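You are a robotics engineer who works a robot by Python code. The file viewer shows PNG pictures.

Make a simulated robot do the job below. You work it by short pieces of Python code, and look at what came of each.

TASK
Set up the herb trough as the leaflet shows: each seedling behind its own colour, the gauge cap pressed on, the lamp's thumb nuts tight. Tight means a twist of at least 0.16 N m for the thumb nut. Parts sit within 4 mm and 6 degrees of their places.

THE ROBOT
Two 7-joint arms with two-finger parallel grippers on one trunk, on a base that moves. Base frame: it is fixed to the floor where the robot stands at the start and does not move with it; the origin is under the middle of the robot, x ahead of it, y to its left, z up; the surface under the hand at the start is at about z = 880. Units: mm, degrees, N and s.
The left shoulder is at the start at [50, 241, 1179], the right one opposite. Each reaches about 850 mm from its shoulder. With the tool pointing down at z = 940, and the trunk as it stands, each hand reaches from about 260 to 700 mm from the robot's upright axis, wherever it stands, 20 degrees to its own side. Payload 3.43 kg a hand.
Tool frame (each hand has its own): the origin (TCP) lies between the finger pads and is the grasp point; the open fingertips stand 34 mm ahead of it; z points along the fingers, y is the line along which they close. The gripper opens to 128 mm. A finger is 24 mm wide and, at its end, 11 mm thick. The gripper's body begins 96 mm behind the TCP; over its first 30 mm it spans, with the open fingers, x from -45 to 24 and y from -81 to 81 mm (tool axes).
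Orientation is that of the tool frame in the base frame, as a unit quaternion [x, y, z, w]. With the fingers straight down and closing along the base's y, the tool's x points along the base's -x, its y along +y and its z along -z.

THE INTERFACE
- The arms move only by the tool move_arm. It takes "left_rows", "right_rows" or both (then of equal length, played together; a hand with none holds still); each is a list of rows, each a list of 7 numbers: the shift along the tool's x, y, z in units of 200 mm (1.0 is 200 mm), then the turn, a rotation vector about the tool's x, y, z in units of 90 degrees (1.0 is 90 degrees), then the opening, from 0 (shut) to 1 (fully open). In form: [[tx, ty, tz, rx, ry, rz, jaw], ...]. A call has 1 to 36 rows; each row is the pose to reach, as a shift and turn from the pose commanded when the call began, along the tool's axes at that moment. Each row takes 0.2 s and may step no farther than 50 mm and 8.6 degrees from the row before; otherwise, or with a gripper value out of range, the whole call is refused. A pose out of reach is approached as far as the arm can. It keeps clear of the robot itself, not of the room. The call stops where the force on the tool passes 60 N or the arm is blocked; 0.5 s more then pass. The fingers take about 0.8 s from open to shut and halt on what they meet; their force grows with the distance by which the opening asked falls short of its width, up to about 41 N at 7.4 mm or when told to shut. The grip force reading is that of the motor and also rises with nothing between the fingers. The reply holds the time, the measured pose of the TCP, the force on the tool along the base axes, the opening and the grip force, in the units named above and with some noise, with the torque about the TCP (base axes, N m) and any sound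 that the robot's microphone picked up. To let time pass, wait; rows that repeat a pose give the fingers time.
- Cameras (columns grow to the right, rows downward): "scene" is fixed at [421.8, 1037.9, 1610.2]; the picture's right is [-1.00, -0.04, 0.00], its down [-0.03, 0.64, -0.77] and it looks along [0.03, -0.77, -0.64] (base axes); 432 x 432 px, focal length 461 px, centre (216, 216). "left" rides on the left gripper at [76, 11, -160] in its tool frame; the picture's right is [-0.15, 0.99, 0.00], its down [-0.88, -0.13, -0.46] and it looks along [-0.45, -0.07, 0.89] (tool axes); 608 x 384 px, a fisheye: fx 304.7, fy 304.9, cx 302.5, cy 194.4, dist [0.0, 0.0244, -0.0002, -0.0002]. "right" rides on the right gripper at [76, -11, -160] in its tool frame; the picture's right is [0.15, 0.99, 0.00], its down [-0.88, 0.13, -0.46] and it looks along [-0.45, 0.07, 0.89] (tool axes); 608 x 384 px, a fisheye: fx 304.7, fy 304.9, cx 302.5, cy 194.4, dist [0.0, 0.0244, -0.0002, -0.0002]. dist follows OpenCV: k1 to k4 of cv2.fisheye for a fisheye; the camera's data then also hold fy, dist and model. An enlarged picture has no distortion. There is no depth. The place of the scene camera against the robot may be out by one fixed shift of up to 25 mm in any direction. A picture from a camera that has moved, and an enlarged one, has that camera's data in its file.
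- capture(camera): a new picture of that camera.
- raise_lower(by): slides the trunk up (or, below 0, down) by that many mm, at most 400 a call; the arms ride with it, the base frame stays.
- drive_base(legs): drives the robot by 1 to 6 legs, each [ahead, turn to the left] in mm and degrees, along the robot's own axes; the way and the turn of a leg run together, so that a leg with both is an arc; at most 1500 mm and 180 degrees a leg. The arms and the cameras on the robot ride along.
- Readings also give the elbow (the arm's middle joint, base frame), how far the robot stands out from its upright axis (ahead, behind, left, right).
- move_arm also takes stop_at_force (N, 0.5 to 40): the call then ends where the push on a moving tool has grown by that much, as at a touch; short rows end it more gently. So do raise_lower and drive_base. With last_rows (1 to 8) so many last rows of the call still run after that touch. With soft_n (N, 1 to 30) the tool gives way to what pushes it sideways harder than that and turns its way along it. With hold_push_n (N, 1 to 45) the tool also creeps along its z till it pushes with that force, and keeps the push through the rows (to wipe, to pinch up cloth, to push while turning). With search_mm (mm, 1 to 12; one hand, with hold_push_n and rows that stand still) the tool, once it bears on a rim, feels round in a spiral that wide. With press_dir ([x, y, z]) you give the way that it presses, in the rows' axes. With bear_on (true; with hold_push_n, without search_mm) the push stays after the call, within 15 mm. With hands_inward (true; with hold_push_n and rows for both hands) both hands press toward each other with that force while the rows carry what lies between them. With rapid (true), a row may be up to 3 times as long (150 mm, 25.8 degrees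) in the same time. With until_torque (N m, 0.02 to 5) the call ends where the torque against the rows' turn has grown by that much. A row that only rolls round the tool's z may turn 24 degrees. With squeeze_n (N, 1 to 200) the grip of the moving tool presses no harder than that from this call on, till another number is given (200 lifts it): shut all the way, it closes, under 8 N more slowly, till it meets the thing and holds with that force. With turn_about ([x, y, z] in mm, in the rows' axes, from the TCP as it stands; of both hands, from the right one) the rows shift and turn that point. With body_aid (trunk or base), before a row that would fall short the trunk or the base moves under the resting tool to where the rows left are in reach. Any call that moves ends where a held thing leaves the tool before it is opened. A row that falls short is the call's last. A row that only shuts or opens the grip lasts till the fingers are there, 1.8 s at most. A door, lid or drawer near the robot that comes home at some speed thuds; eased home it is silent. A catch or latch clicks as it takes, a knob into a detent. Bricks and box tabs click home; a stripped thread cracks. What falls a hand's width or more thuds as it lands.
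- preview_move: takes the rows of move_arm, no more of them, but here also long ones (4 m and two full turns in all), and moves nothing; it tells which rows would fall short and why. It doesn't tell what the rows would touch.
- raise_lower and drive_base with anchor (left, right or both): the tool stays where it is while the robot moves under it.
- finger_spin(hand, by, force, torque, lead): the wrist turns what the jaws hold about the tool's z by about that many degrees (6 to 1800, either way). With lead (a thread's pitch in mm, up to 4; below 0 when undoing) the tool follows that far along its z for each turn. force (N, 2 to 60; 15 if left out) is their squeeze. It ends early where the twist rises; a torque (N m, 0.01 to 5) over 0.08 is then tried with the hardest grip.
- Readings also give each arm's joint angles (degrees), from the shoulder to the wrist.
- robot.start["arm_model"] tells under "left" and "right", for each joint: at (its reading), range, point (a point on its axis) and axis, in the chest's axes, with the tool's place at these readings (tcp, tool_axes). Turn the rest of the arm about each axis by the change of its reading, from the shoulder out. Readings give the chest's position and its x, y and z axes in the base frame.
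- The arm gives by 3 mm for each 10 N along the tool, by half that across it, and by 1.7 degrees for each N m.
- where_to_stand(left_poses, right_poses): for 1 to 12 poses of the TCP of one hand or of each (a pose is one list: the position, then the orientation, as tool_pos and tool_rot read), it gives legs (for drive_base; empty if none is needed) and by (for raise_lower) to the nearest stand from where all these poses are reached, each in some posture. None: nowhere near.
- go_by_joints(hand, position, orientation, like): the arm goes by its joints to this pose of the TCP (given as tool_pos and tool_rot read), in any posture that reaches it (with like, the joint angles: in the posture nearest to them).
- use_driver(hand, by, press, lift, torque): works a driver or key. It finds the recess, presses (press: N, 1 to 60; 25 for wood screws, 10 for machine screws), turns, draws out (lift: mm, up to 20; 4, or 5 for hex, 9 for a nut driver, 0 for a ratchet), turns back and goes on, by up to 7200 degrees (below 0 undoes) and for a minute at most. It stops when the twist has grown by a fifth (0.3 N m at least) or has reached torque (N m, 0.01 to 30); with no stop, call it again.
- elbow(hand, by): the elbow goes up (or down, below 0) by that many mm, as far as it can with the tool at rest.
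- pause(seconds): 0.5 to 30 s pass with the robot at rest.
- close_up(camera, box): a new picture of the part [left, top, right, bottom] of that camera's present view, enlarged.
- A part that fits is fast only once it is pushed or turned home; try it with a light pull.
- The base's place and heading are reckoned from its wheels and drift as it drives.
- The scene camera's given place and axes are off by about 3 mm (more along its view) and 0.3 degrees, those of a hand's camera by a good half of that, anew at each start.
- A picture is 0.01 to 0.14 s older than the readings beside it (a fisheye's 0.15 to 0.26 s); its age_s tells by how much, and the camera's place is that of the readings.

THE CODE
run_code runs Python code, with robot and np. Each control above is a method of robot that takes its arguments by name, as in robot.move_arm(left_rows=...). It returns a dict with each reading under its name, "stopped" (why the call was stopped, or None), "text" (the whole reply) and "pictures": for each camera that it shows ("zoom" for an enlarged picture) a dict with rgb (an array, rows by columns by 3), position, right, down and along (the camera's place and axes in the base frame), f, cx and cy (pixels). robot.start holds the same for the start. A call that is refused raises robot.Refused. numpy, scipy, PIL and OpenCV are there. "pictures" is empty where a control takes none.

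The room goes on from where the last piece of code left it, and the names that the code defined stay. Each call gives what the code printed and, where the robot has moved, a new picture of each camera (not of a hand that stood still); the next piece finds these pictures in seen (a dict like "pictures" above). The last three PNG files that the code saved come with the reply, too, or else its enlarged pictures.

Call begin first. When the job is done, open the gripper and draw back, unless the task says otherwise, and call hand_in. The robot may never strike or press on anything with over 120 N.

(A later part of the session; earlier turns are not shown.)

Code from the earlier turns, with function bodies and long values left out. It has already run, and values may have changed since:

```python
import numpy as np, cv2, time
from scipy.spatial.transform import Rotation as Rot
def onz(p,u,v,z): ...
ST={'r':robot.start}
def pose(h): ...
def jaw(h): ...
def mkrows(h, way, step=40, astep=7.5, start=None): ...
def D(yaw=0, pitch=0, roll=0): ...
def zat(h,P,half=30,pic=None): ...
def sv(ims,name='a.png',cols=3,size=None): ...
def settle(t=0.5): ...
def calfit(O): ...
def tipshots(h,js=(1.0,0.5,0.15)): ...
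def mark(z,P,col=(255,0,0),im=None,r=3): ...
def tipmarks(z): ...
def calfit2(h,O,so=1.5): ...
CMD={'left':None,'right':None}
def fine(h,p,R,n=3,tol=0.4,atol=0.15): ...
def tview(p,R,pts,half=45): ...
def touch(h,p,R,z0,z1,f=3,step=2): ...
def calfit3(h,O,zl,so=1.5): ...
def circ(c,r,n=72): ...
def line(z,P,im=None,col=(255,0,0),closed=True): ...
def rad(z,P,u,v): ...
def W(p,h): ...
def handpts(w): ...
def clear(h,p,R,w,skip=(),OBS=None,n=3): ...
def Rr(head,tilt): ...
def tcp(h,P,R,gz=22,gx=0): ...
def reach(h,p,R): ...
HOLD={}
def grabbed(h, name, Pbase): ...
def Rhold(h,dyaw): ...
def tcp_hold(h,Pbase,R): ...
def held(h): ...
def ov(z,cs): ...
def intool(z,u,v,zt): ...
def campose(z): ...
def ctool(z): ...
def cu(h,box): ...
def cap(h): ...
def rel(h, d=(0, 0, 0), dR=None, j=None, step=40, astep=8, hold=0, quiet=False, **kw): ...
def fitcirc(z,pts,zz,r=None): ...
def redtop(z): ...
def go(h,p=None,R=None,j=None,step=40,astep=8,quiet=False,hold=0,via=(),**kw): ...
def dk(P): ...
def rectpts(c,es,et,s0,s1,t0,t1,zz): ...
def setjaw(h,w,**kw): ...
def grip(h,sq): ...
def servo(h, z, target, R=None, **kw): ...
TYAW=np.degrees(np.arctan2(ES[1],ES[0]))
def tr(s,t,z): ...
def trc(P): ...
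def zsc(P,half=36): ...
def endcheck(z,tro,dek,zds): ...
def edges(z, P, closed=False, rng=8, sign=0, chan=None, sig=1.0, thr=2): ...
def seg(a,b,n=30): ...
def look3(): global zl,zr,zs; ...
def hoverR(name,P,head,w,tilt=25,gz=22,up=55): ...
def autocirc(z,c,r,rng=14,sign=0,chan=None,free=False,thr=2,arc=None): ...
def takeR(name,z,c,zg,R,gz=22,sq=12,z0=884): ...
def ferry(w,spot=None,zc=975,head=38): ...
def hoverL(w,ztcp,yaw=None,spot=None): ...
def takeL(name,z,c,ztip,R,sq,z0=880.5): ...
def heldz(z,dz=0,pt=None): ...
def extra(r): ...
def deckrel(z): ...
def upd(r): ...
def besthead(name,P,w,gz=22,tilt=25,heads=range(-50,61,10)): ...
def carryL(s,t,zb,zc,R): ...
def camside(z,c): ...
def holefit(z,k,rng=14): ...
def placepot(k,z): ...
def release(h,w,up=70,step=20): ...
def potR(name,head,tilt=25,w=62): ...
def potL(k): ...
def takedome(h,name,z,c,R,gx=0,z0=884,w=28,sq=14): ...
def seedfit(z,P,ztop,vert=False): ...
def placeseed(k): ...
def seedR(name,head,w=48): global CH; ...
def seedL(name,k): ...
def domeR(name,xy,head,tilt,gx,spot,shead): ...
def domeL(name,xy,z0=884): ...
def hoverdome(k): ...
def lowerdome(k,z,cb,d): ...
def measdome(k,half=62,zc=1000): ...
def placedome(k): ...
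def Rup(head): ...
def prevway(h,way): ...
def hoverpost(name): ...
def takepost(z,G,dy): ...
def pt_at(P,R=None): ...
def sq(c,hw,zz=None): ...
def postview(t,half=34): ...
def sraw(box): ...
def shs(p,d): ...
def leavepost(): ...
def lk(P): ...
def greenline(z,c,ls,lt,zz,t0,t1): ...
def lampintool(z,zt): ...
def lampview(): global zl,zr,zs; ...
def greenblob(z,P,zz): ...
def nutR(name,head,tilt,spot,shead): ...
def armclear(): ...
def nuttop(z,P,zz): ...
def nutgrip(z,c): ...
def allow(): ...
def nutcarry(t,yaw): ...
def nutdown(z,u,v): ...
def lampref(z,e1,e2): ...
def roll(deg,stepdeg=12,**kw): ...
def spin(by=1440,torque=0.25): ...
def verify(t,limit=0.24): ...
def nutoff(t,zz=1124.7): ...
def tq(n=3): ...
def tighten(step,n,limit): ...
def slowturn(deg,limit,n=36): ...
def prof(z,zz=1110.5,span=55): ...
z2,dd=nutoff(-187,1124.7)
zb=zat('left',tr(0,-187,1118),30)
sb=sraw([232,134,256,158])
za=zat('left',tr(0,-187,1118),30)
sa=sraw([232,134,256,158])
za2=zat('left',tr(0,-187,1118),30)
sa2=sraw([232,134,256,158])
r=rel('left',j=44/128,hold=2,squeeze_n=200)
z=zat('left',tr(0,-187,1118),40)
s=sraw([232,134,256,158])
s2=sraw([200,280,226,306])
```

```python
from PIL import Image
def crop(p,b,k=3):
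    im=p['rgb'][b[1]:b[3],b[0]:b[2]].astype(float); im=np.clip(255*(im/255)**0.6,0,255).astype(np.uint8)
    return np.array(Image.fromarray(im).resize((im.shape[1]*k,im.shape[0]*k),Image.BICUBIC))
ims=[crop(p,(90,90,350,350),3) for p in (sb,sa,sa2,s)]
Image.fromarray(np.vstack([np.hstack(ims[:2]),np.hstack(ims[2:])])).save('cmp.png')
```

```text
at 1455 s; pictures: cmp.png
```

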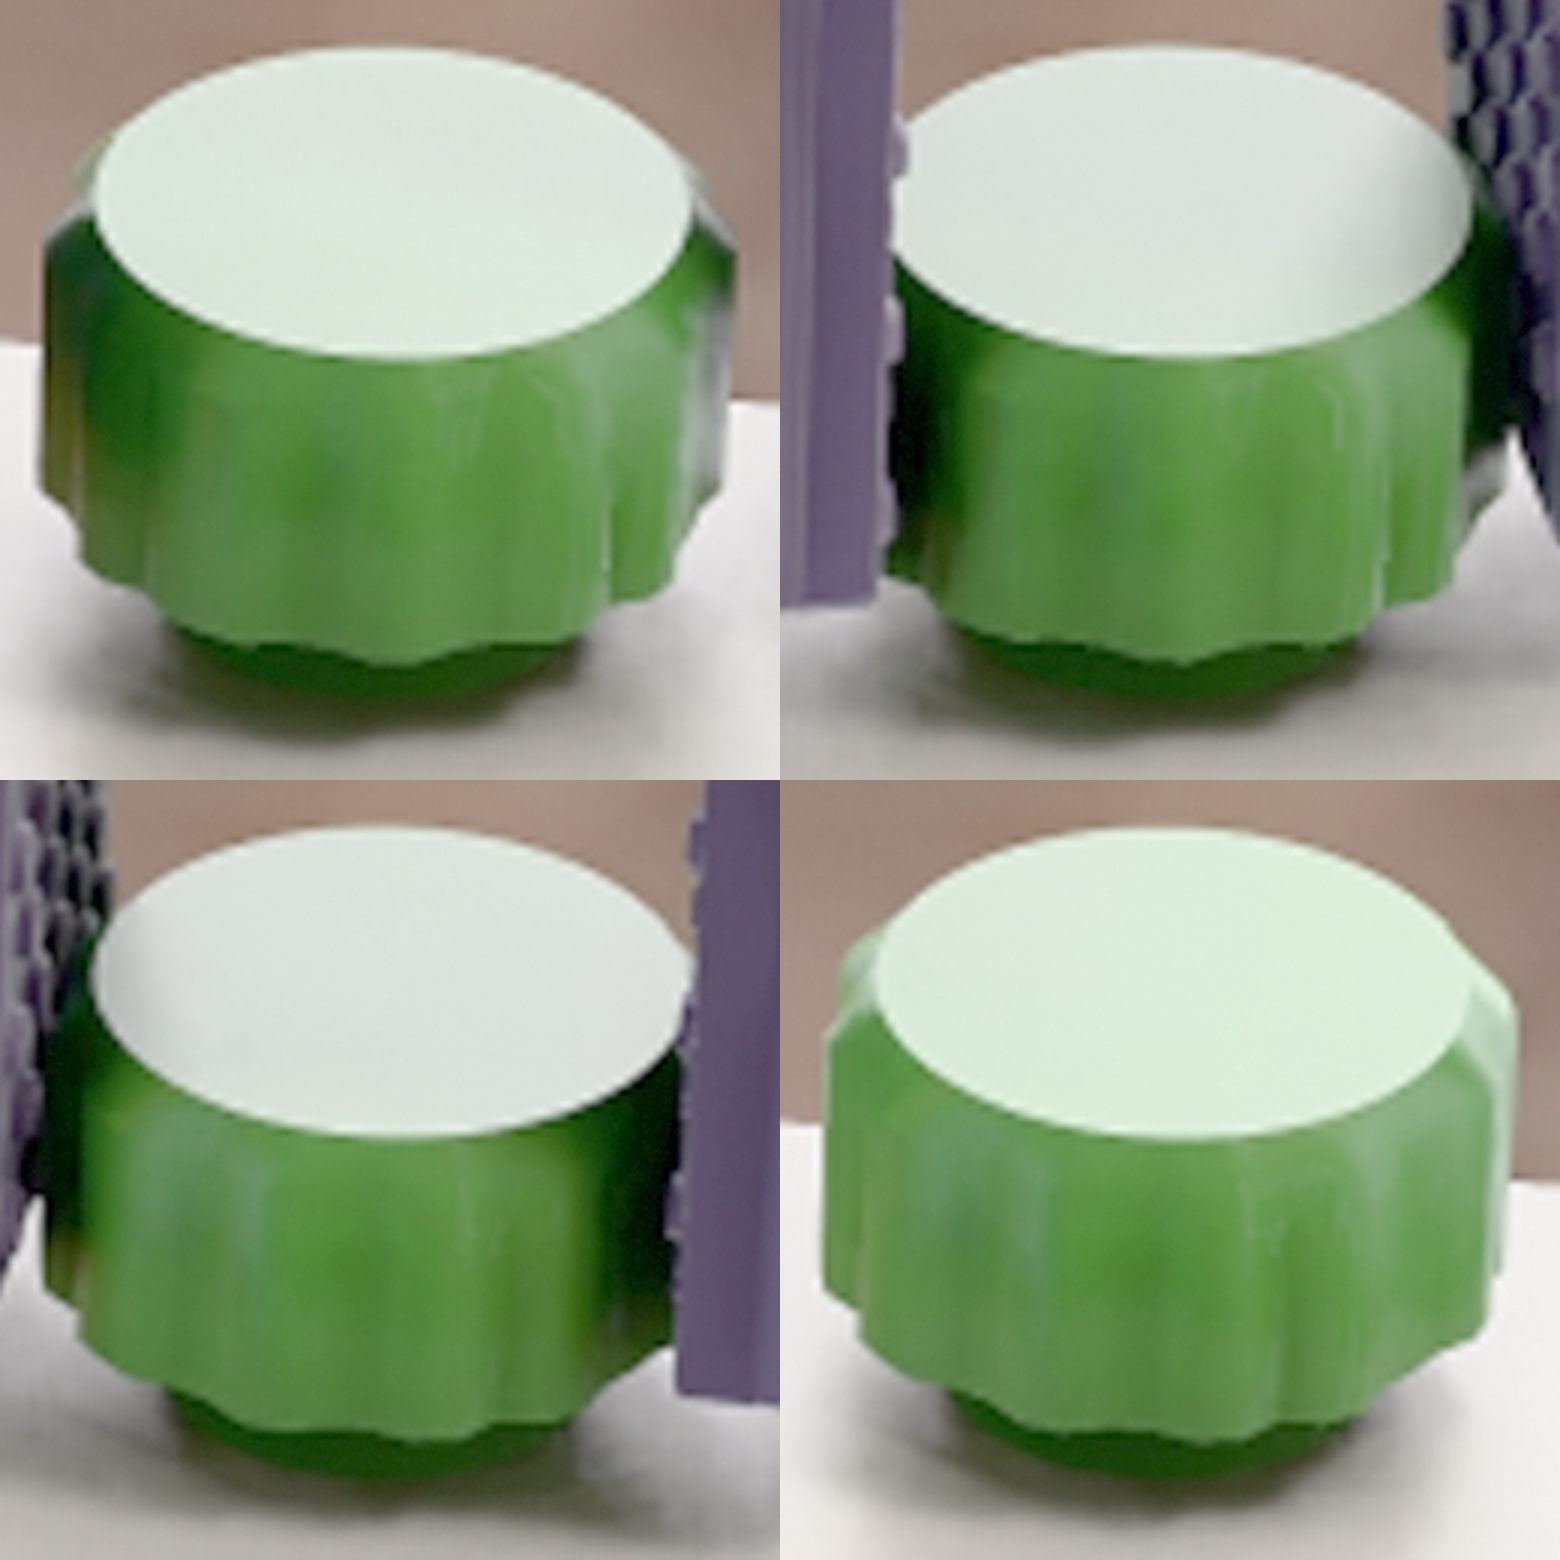

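```python
go('left',tr(0,60,1205),D(90+TYAW),step=30,quiet=True)
go('left',tr(0,100,1205),D(173),quiet=True)
go('left',tr(0,187,1200),D(173),step=20,hold=1); settle(); print(ST['r']['left_joint angles'])
z2,dd=nutoff(187,1124.7)
sv([z2])
```

```text
left t 1462.3 pos [ 450.7  625.3 1201. ] z [0.004, 0.004, -1.0] y [-0.122, -0.993, -0.004] F [0.3, 0.2, 0.3] T [0.01, -0.02, 0.02] w 44.4 gf 0.0 stop: None
[126.1, 56.8, -110.4, 35.4, -87.7, 111.2, -31.5]
circle [450.62, 624.37, 1124.7] r 13.87 inliers 43 / 69
nut - tool [-0.16, 0.14, -76.05] [   1.5  187.3 1124.7]
at 1463 s; pictures: scene, left, a.png
```

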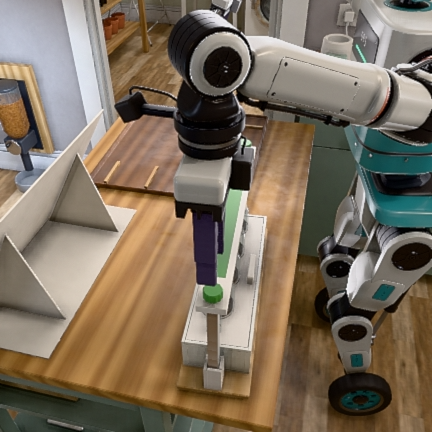

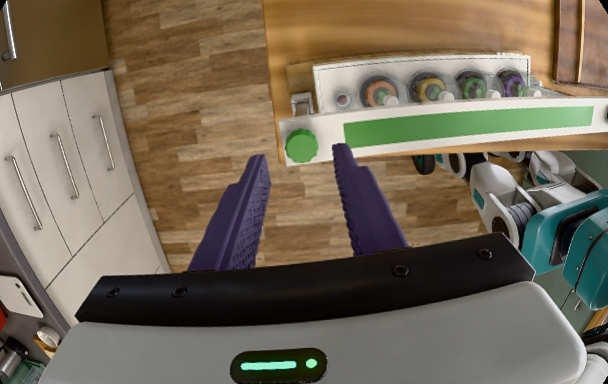

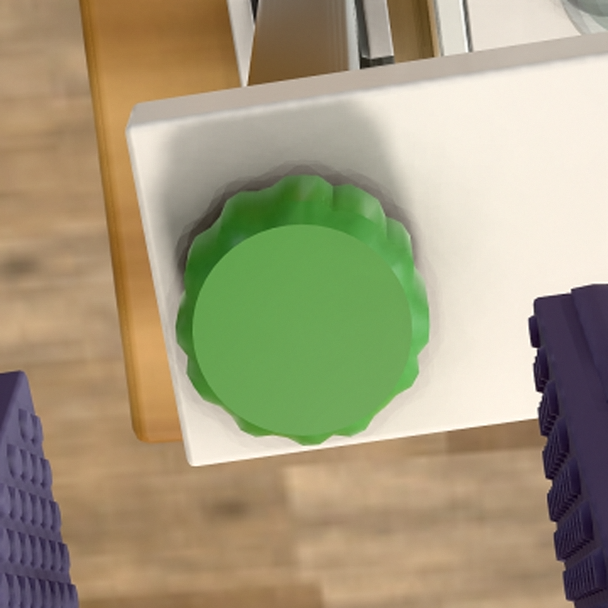

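```python
rel('left',[0,0,-35],step=12,quiet=True)
rel('left',[0,0,-19],step=4,hold=1,stop_at_force=3); settle()
z2,dd=nutoff(187,1124.7); sv([z2,ov(z2,[(z2['tool'][0]+dd,12,(255,0,0))])])
```

```text
left t 1465.1 pos [ 449.4  625.7 1145.6] z [0.004, 0.002, -1.0] y [-0.122, -0.993, -0.002] F [0.0, -0.1, 0.6] T [-0.02, -0.04, -0.02] w 44.4 gf 0.0 stop: None
circle [448.62, 624.26, 1124.7] r 12.06 inliers 62 / 72
nut - tool [-1.58, 1.03, -20.93] [  -0.5  187.  1124.7]
at 1466 s; pictures: scene, left, a.png
```

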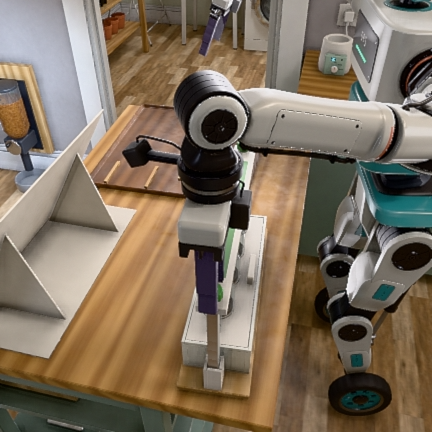

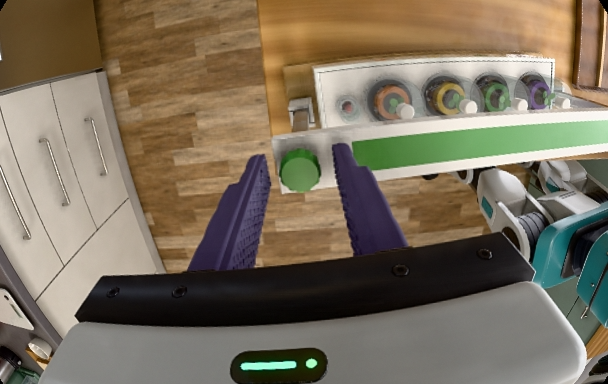

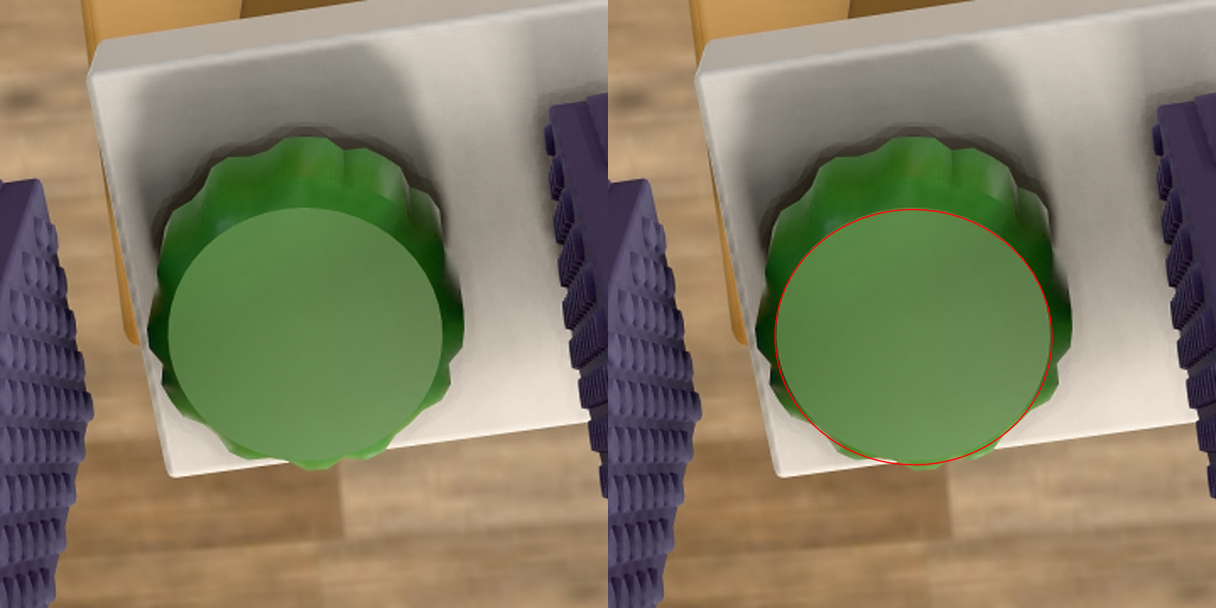

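```python
rel('left',[dd[0]*0.8,dd[1]*0.9,0],hold=1,quiet=True)
grip('left',200); print('rest torque',tq(),ST['r']['left_mean force'])
r=slowturn(14.4,0.27); print(extra(r))
```

```text
left t 1467.6 pos [ 447.6  626.3 1145.4] z [-0.004, 0.004, -1.0] y [-0.122, -0.993, -0.004] F [-0.5, -0.4, 0.8] T [0.02, -0.01, 0.01] w 26.7 gf 41.3 stop: None
rest torque 0.006666666666666667 [-0.11, 0.44, -0.11]
start -0.01 yaw -0.2 end torque 0.0 [-0.05, -0.02, -0.02, 0.02] [-0.3, -0.6, 0.7] stopped in row 4 (left hand): the torque grew by the amount asked; the commanded pose is now the measured one
['stopped in row 4 (left hand): the torque grew by the amount asked; the commanded pose is now the measured one']
at 1474 s; pictures: scene, left
```

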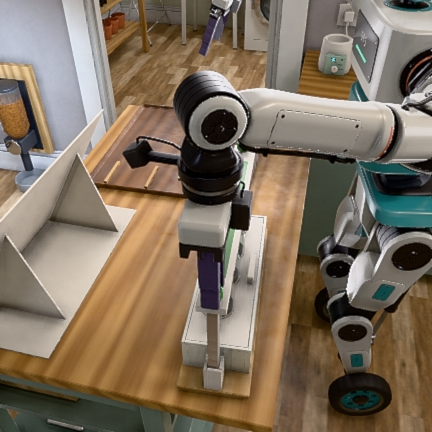

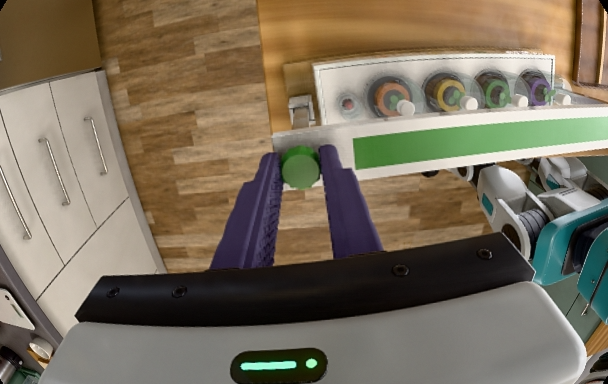

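```python
r=rel('left',j=44/128,hold=2,squeeze_n=200); setjaw('left',44)
rel('left',[0,0,20],step=6,quiet=True)
rel('left',[0,0,40],step=15); settle()
go('left',tr(60,0,1205),D(173),step=25,hold=1); settle(); print(ST['r']['left_joint angles'])
zs=[zat('left',tr(0,t,1000),75) for t in (120,0,-110)]
sv(zs)
```

```text
left t 1474.9 pos [ 447.7  626.4 1145.4] z [-0.004, 0.0, -1.0] y [-0.126, -0.992, 0.0] F [-0.4, -0.5, 0.3] T [0.0, 0.02, -0.01] w 43.8 gf 0.1 stop: None
jaw left 43.8
left t 1477.4 pos [ 448.7  624.  1206.8] z [-0.002, 0.0, -1.0] y [-0.128, -0.992, 0.0] F [0.1, 0.3, 0.3] T [-0.02, -0.02, 0.02] w 43.8 gf 0.0 stop: None
left t 1480.1 pos [ 486.8  429.2 1203.8] z [-0.004, 0.002, -1.0] y [-0.128, -0.992, -0.002] F [0.0, -0.9, 0.3] T [0.01, -0.01, -0.01] w 43.8 gf 0.0 stop: None
[124.4, 54.9, -103.4, 70.2, -76.7, 110.9, 8.1]
at 1481 s; pictures: scene, left, a.png
```

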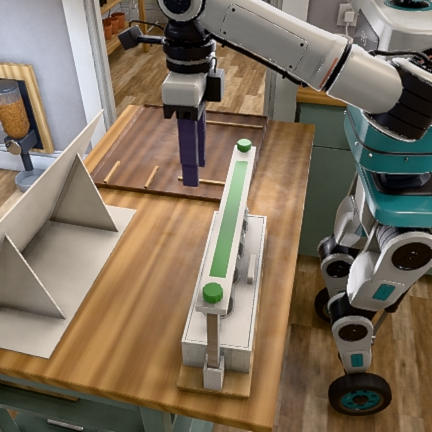

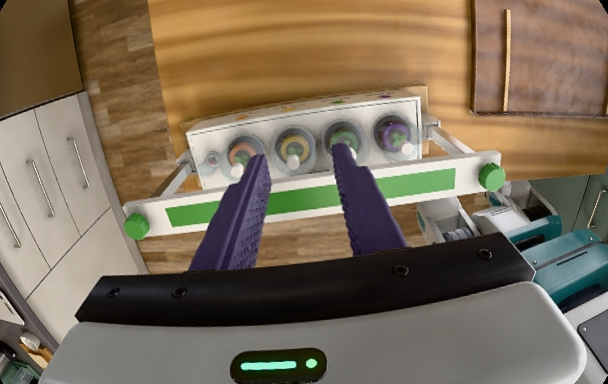

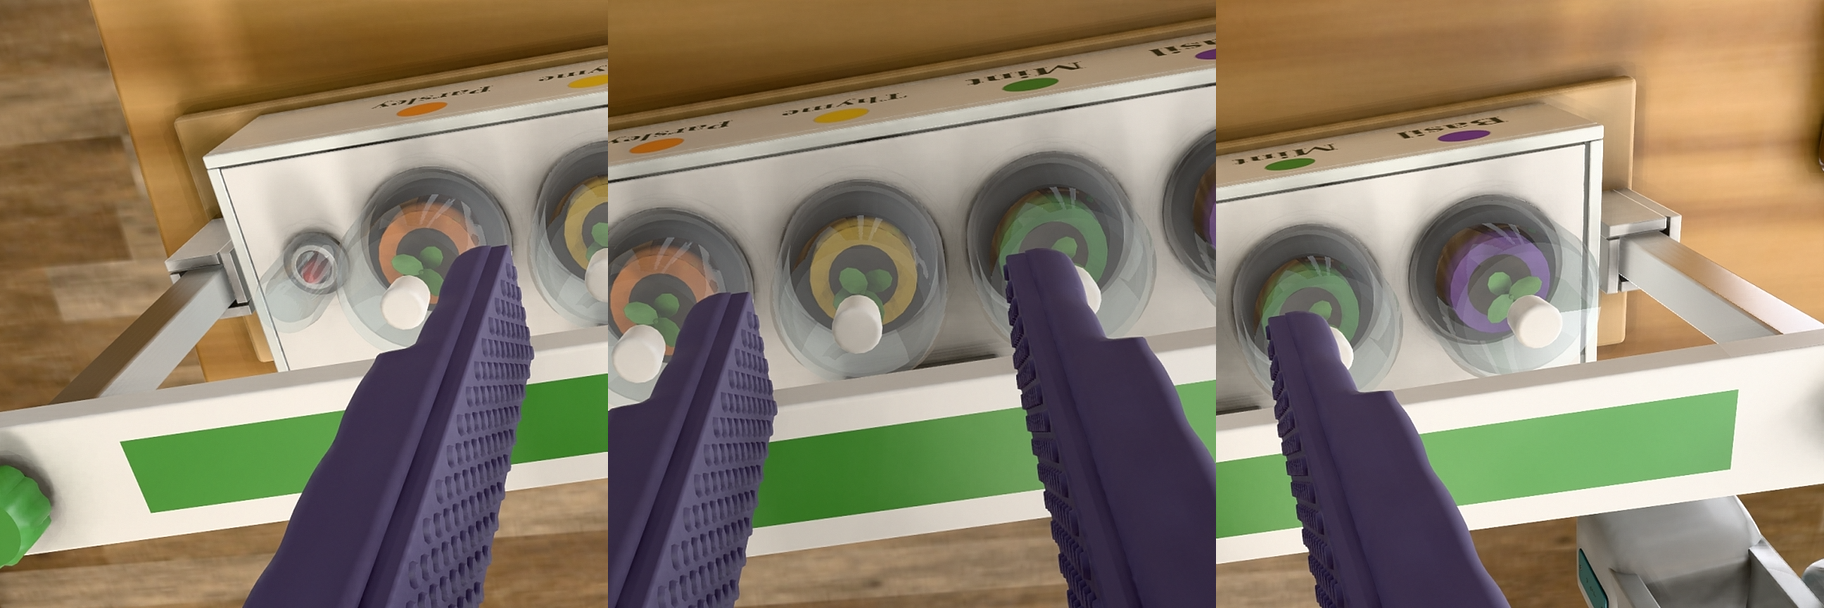

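```python
a=[trc(onz(z2,u,v,1106)) for u,v in [(90,76),(170,477)]]; b=[trc(onz(z,u,v,1106)) for u,v in [(108,184),(454,113)]]
print('far corners',a,'near corners',b,'lamp centre',np.mean(a+b,axis=0))
go('left',tr(150,0,1205),D(173),j=1.0,step=25,hold=3); settle(); print(jaw('left'),ST['r']['left_joint angles'])
zs=[zat('left',tr(0,187,1106),36),zat('left',tr(0,-187,1106),36),zat('left',tr(0,135,985),45),zat('left',tr(0,70,990),85),zat('left',tr(0,-85,990),85),zat('left',tr(0,-187,930),45)]
sv(zs,cols=3)
```

```text
far corners [array([  20.2,  203.8, 1106. ]), array([ -20.8,  203.9, 1106. ])] near corners [array([  20.3, -203.7, 1106. ]), array([ -20.9, -203.3, 1106. ])] lamp centre [  -0.3    0.2 1106. ]
left t 1482.1 pos [ 575.8  420.  1205.1] z [-0.002, 0.0, -1.0] y [-0.124, -0.992, 0.0] F [-0.1, -0.8, 0.0] T [0.0, 0.02, -0.02] w 127.8 gf 0.0 stop: None
127.8 [116.4, 33.0, -103.5, 32.4, -79.2, 109.2, -8.3]
at 1483 s; pictures: scene, left, a.png
```

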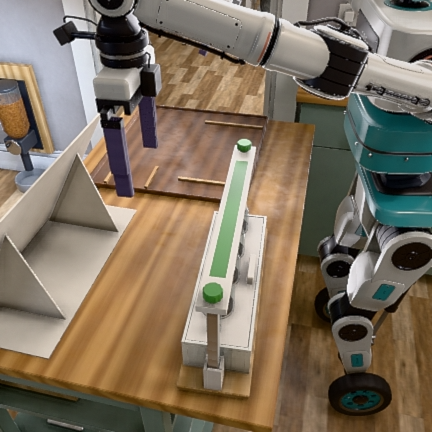

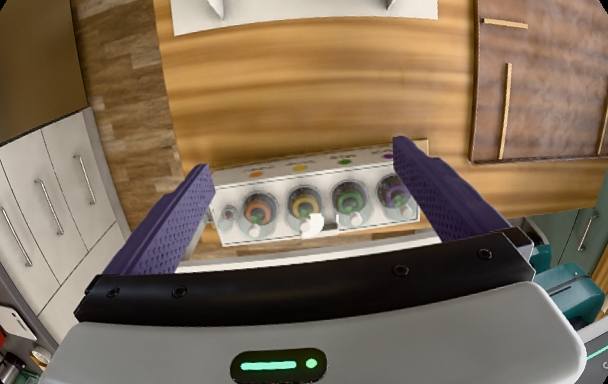

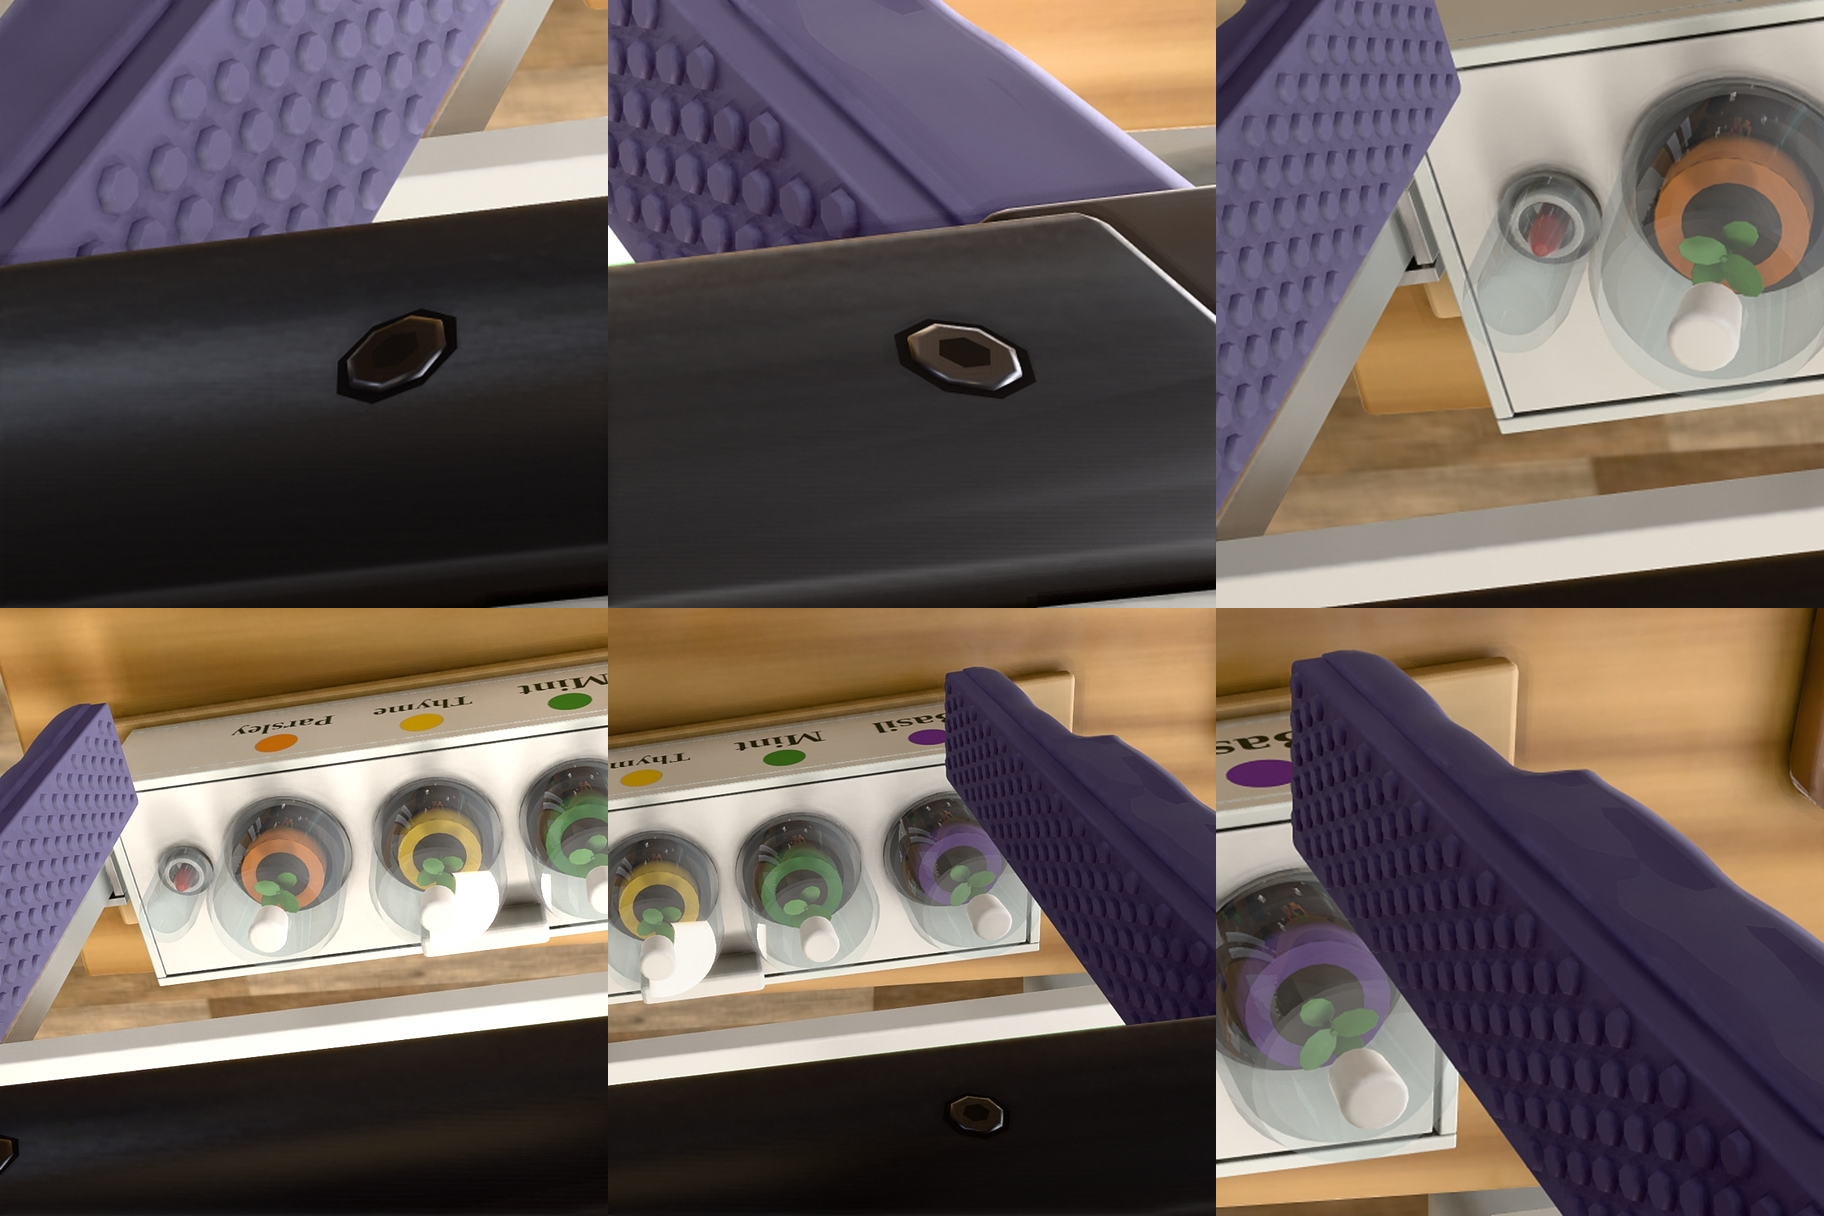

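```python
go('left',tr(60,0,1225),D(173),j=1.0,step=25,quiet=True)
go('left',tr(-170,30,1230),D(173),j=1.0,step=25,hold=2); r=settle(); print(r['left_joint angles'],r['left_elbow'] if 'left_elbow' in r else '',jaw('left'),jaw('right'),pose('right')[0])
zs=[zat('left',tr(0,187,1100),45),zat('left',tr(0,0,990),120),zat('left',tr(0,-187,1100),45)]
s=sraw([150,120,330,410][:2]+[430,400])
sv(zs+[s],cols=2)
```

```text
left t 1485.6 pos [ 347.1  466.6 1228.2] z [0.002, 0.002, -1.0] y [-0.12, -0.993, -0.002] F [0.4, 0.3, -0.1] T [-0.01, 0.03, -0.01] w 127.8 gf 0.1 stop: None
[169.2, 71.0, -140.2, 93.9, -67.2, 115.3, 10.7] [85.8, 529.2, 1329.2] 127.8 127.7 [ 500.6 -427.9 1091.1]
at 1486 s; pictures: scene, left, a.png
```

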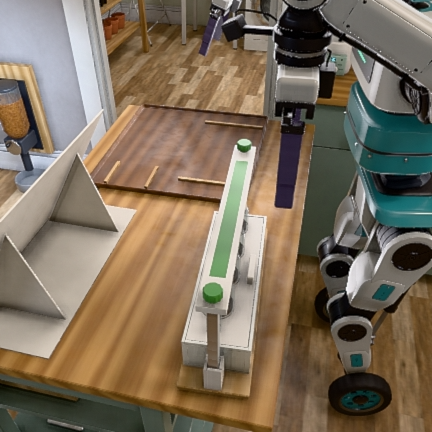

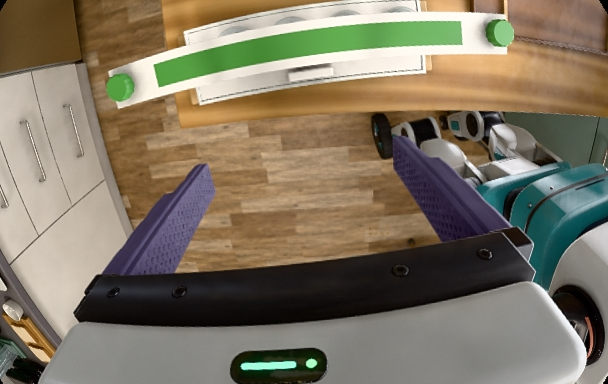

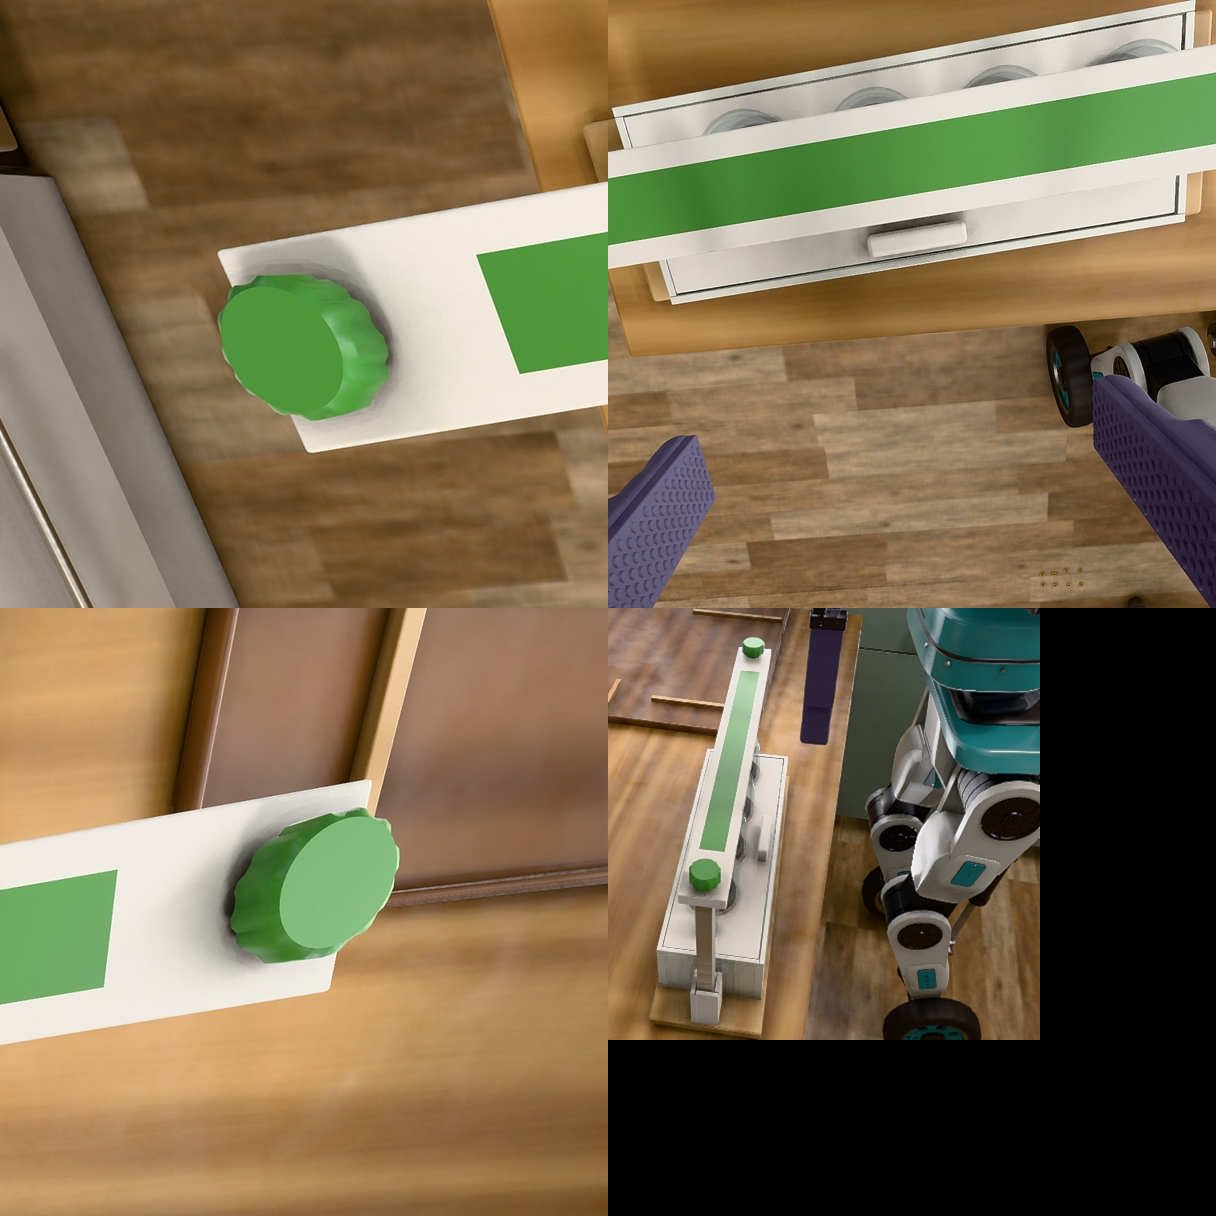

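```python
print(ST['r']['text'][:1500])
CMD['left']=None
p0,R0=pose('left')
for P in ([347,467,1300],[300,600,1260],[250,680,1250],[200,720,1230],[280,650,1290]):
    d=R0.inv().apply(np.array(P,float)-p0)/200
    rr=robot.preview_move(left_rows=[list(d*k/4)+[0,0,0,1.0] for k in range(1,5)])
    print(P,rr['text'][:400])
```

```text
time_s: 1486.1
left_tool_pos: [347.1, 466.6, 1228.4]
left_tool_rot: [0.998, -0.061, 0.0, -0.001]
left_ft_force: [-0.4, -0.4, -0.1]
left_mean force: [-0.2, 0.07, 0.21]
left_torque: [0.02, 0.0, -0.01]
left_grip_width: 127.8
left_gripper_force: 0.0
left_joint angles: [169.2, 71.0, -140.2, 93.9, -67.2, 115.3, 10.7]
left_elbow: [85.8, 529.2, 1329.2]
right_tool_pos: [500.6, -427.9, 1091.1]
right_tool_rot: [0.977, -0.128, 0.172, 0.022]
right_ft_force: [0.2, -0.1, -0.2]
right_mean force: [0.05, 0.16, 0.14]
right_torque: [0.01, -0.01, 0.01]
right_grip_width: 127.7
right_gripper_force: 0.1
right_joint angles: [113.5, 72.8, -101.6, 101.1, -94.5, 84.7, 42.7]
right_elbow: [154.0, -530.1, 1264.3]
trunk travel left (down, up): [-393.0, 8.0]
robot x, y, heading: [-0.9, 1.3, 0.3]
stands out: [541.0, 280.0, 593.0, 593.0]
chest position: [-1.5, -1.2, 1221.8]
chest axes: [[1.0, 0.0, 0.0], [0.0, 1.0, 0.0], [0.0, 0.0, 1.0]]
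[347, 467, 1300] left hand would fall short: row 1, 2, 3, 4 (row 1: joint 1, 6 at its end (1 is at the shoulder); short by 10.0 mm and 0.0 degrees; another posture of the arm reaches the last pose; with body_aid the robot looks for a place from which the rows are in reach)
[300, 600, 1260] left hand would fall short: row 1, 2, 3, 4 (row 1: joint 1, 6 at its end (1 is at the shoulder); short by 35.0 mm and 0.0 degrees; another posture of the arm reaches the last pose; with body_aid the robot looks for a place from which the rows are in reach)
[250, 680, 1250] left hand would fall short: row 1, 2, 3, 4 (row 1: joint 1, 6 at its end (1 is at the shoulder); short by 58.0 mm and 0.0 degrees; another posture of the arm reaches the last pose; with body_aid the robot looks for a place from which the rows are in reach)
[200, 720, 1230] left hand would fall short: row 1, 2, 3, 4 (row 1: joint 1, 6 at its end (1 is at the shoulder); short by 72.0 mm and 0.0 degrees; another posture of the arm reaches the last pose; with body_aid the robot looks for a place from which the rows are in reach)
[280, 650, 1290] left hand would fall short: row 1, 2, 3, 4 (row 1: joint 1, 6 at its end (1 is at the shoulder); short by 50.0 mm and 0.0 degrees; another posture of the arm reaches the last pose; with body_aid the robot looks for a place from which the rows are in reach)
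at 1486 s; pictures: scene
```

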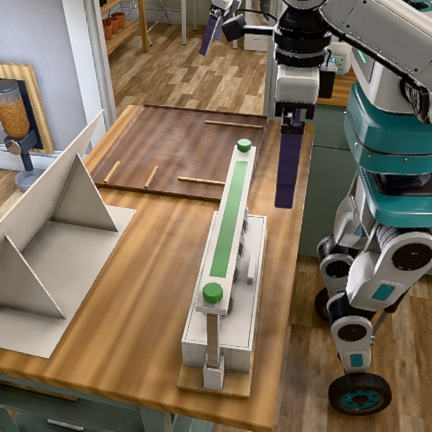

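```python
p0,R0=pose('left')
Pt=np.array([490,500,1380.]); Rt=Rot.from_rotvec([0,np.radians(-50),0])*R0
rows=mkrows('left',[(Pt,Rt,1.0)],25,5,start=(p0,R0))
rr=robot.preview_move(left_rows=rows); print(rr['text'][:400])
if 'fall short' not in rr['text']:
    go('left',Pt,Rt,j=1.0,step=25,astep=5,hold=2); r=settle(); print(r['left_joint angles'],r['left_elbow'],r['left_mean force'])
```

```text
every row is in reach
left t 1488.7 pos [ 489.9  497.9 1379. ] z [0.767, 0.003, -0.642] y [-0.078, -0.992, -0.098] F [-0.3, -1.1, 0.5] T [-0.02, -0.02, 0.02] w 127.8 gf 0.1 stop: None
[151.4, 73.8, -104.6, 84.9, -86.7, 86.7, 3.4] [104.8, 532.2, 1309.8] [0.22, -0.01, -0.07]
at 1489 s; pictures: scene, left
```

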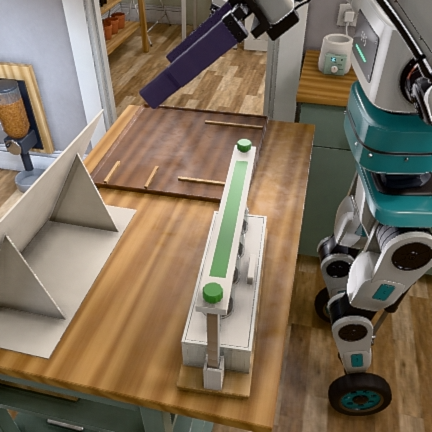

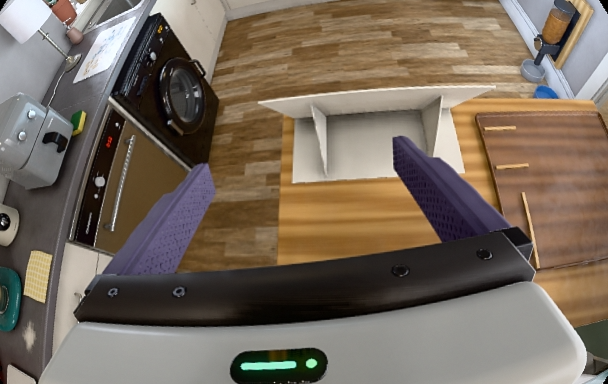

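```python
s0=sraw([85,120,365,400])
r=upd(robot.pause(seconds=5))
s1=sraw([85,120,365,400]); s2=sraw([160,270,290,400]); s3=sraw([80,40,280,240])
print(np.abs(s0['rgb'].astype(float)-s1['rgb']).mean(), jaw('left'), jaw('right'))
sv([s1,s2,s3])
```

```text
0.8104977566300868 127.8 127.7
at 1494 s; pictures: scene, a.png
```

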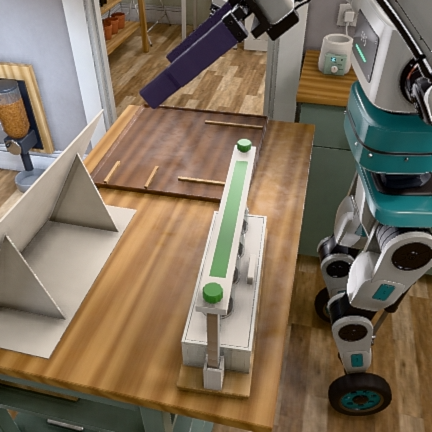

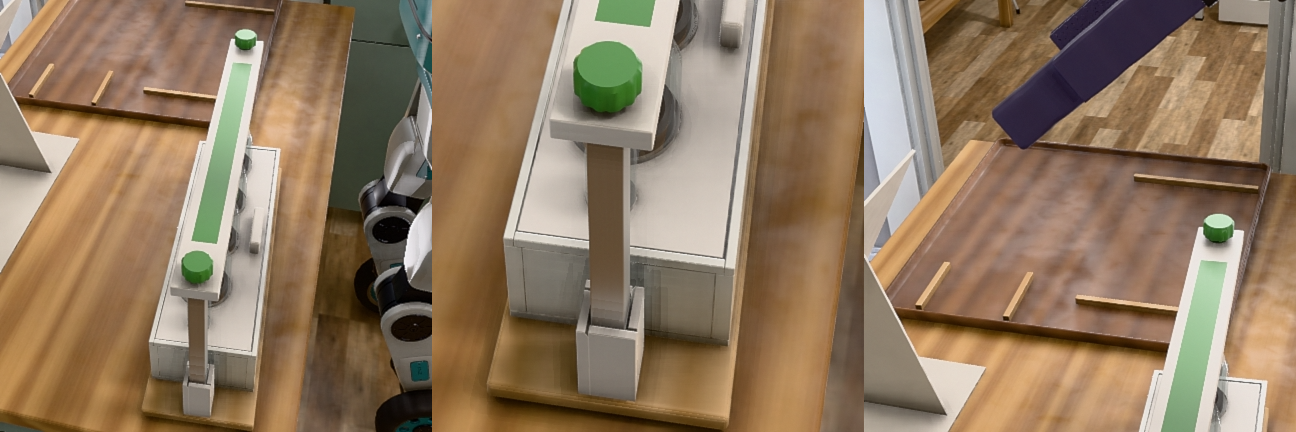

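Request:
hand_in()

```text
Handed in.
```

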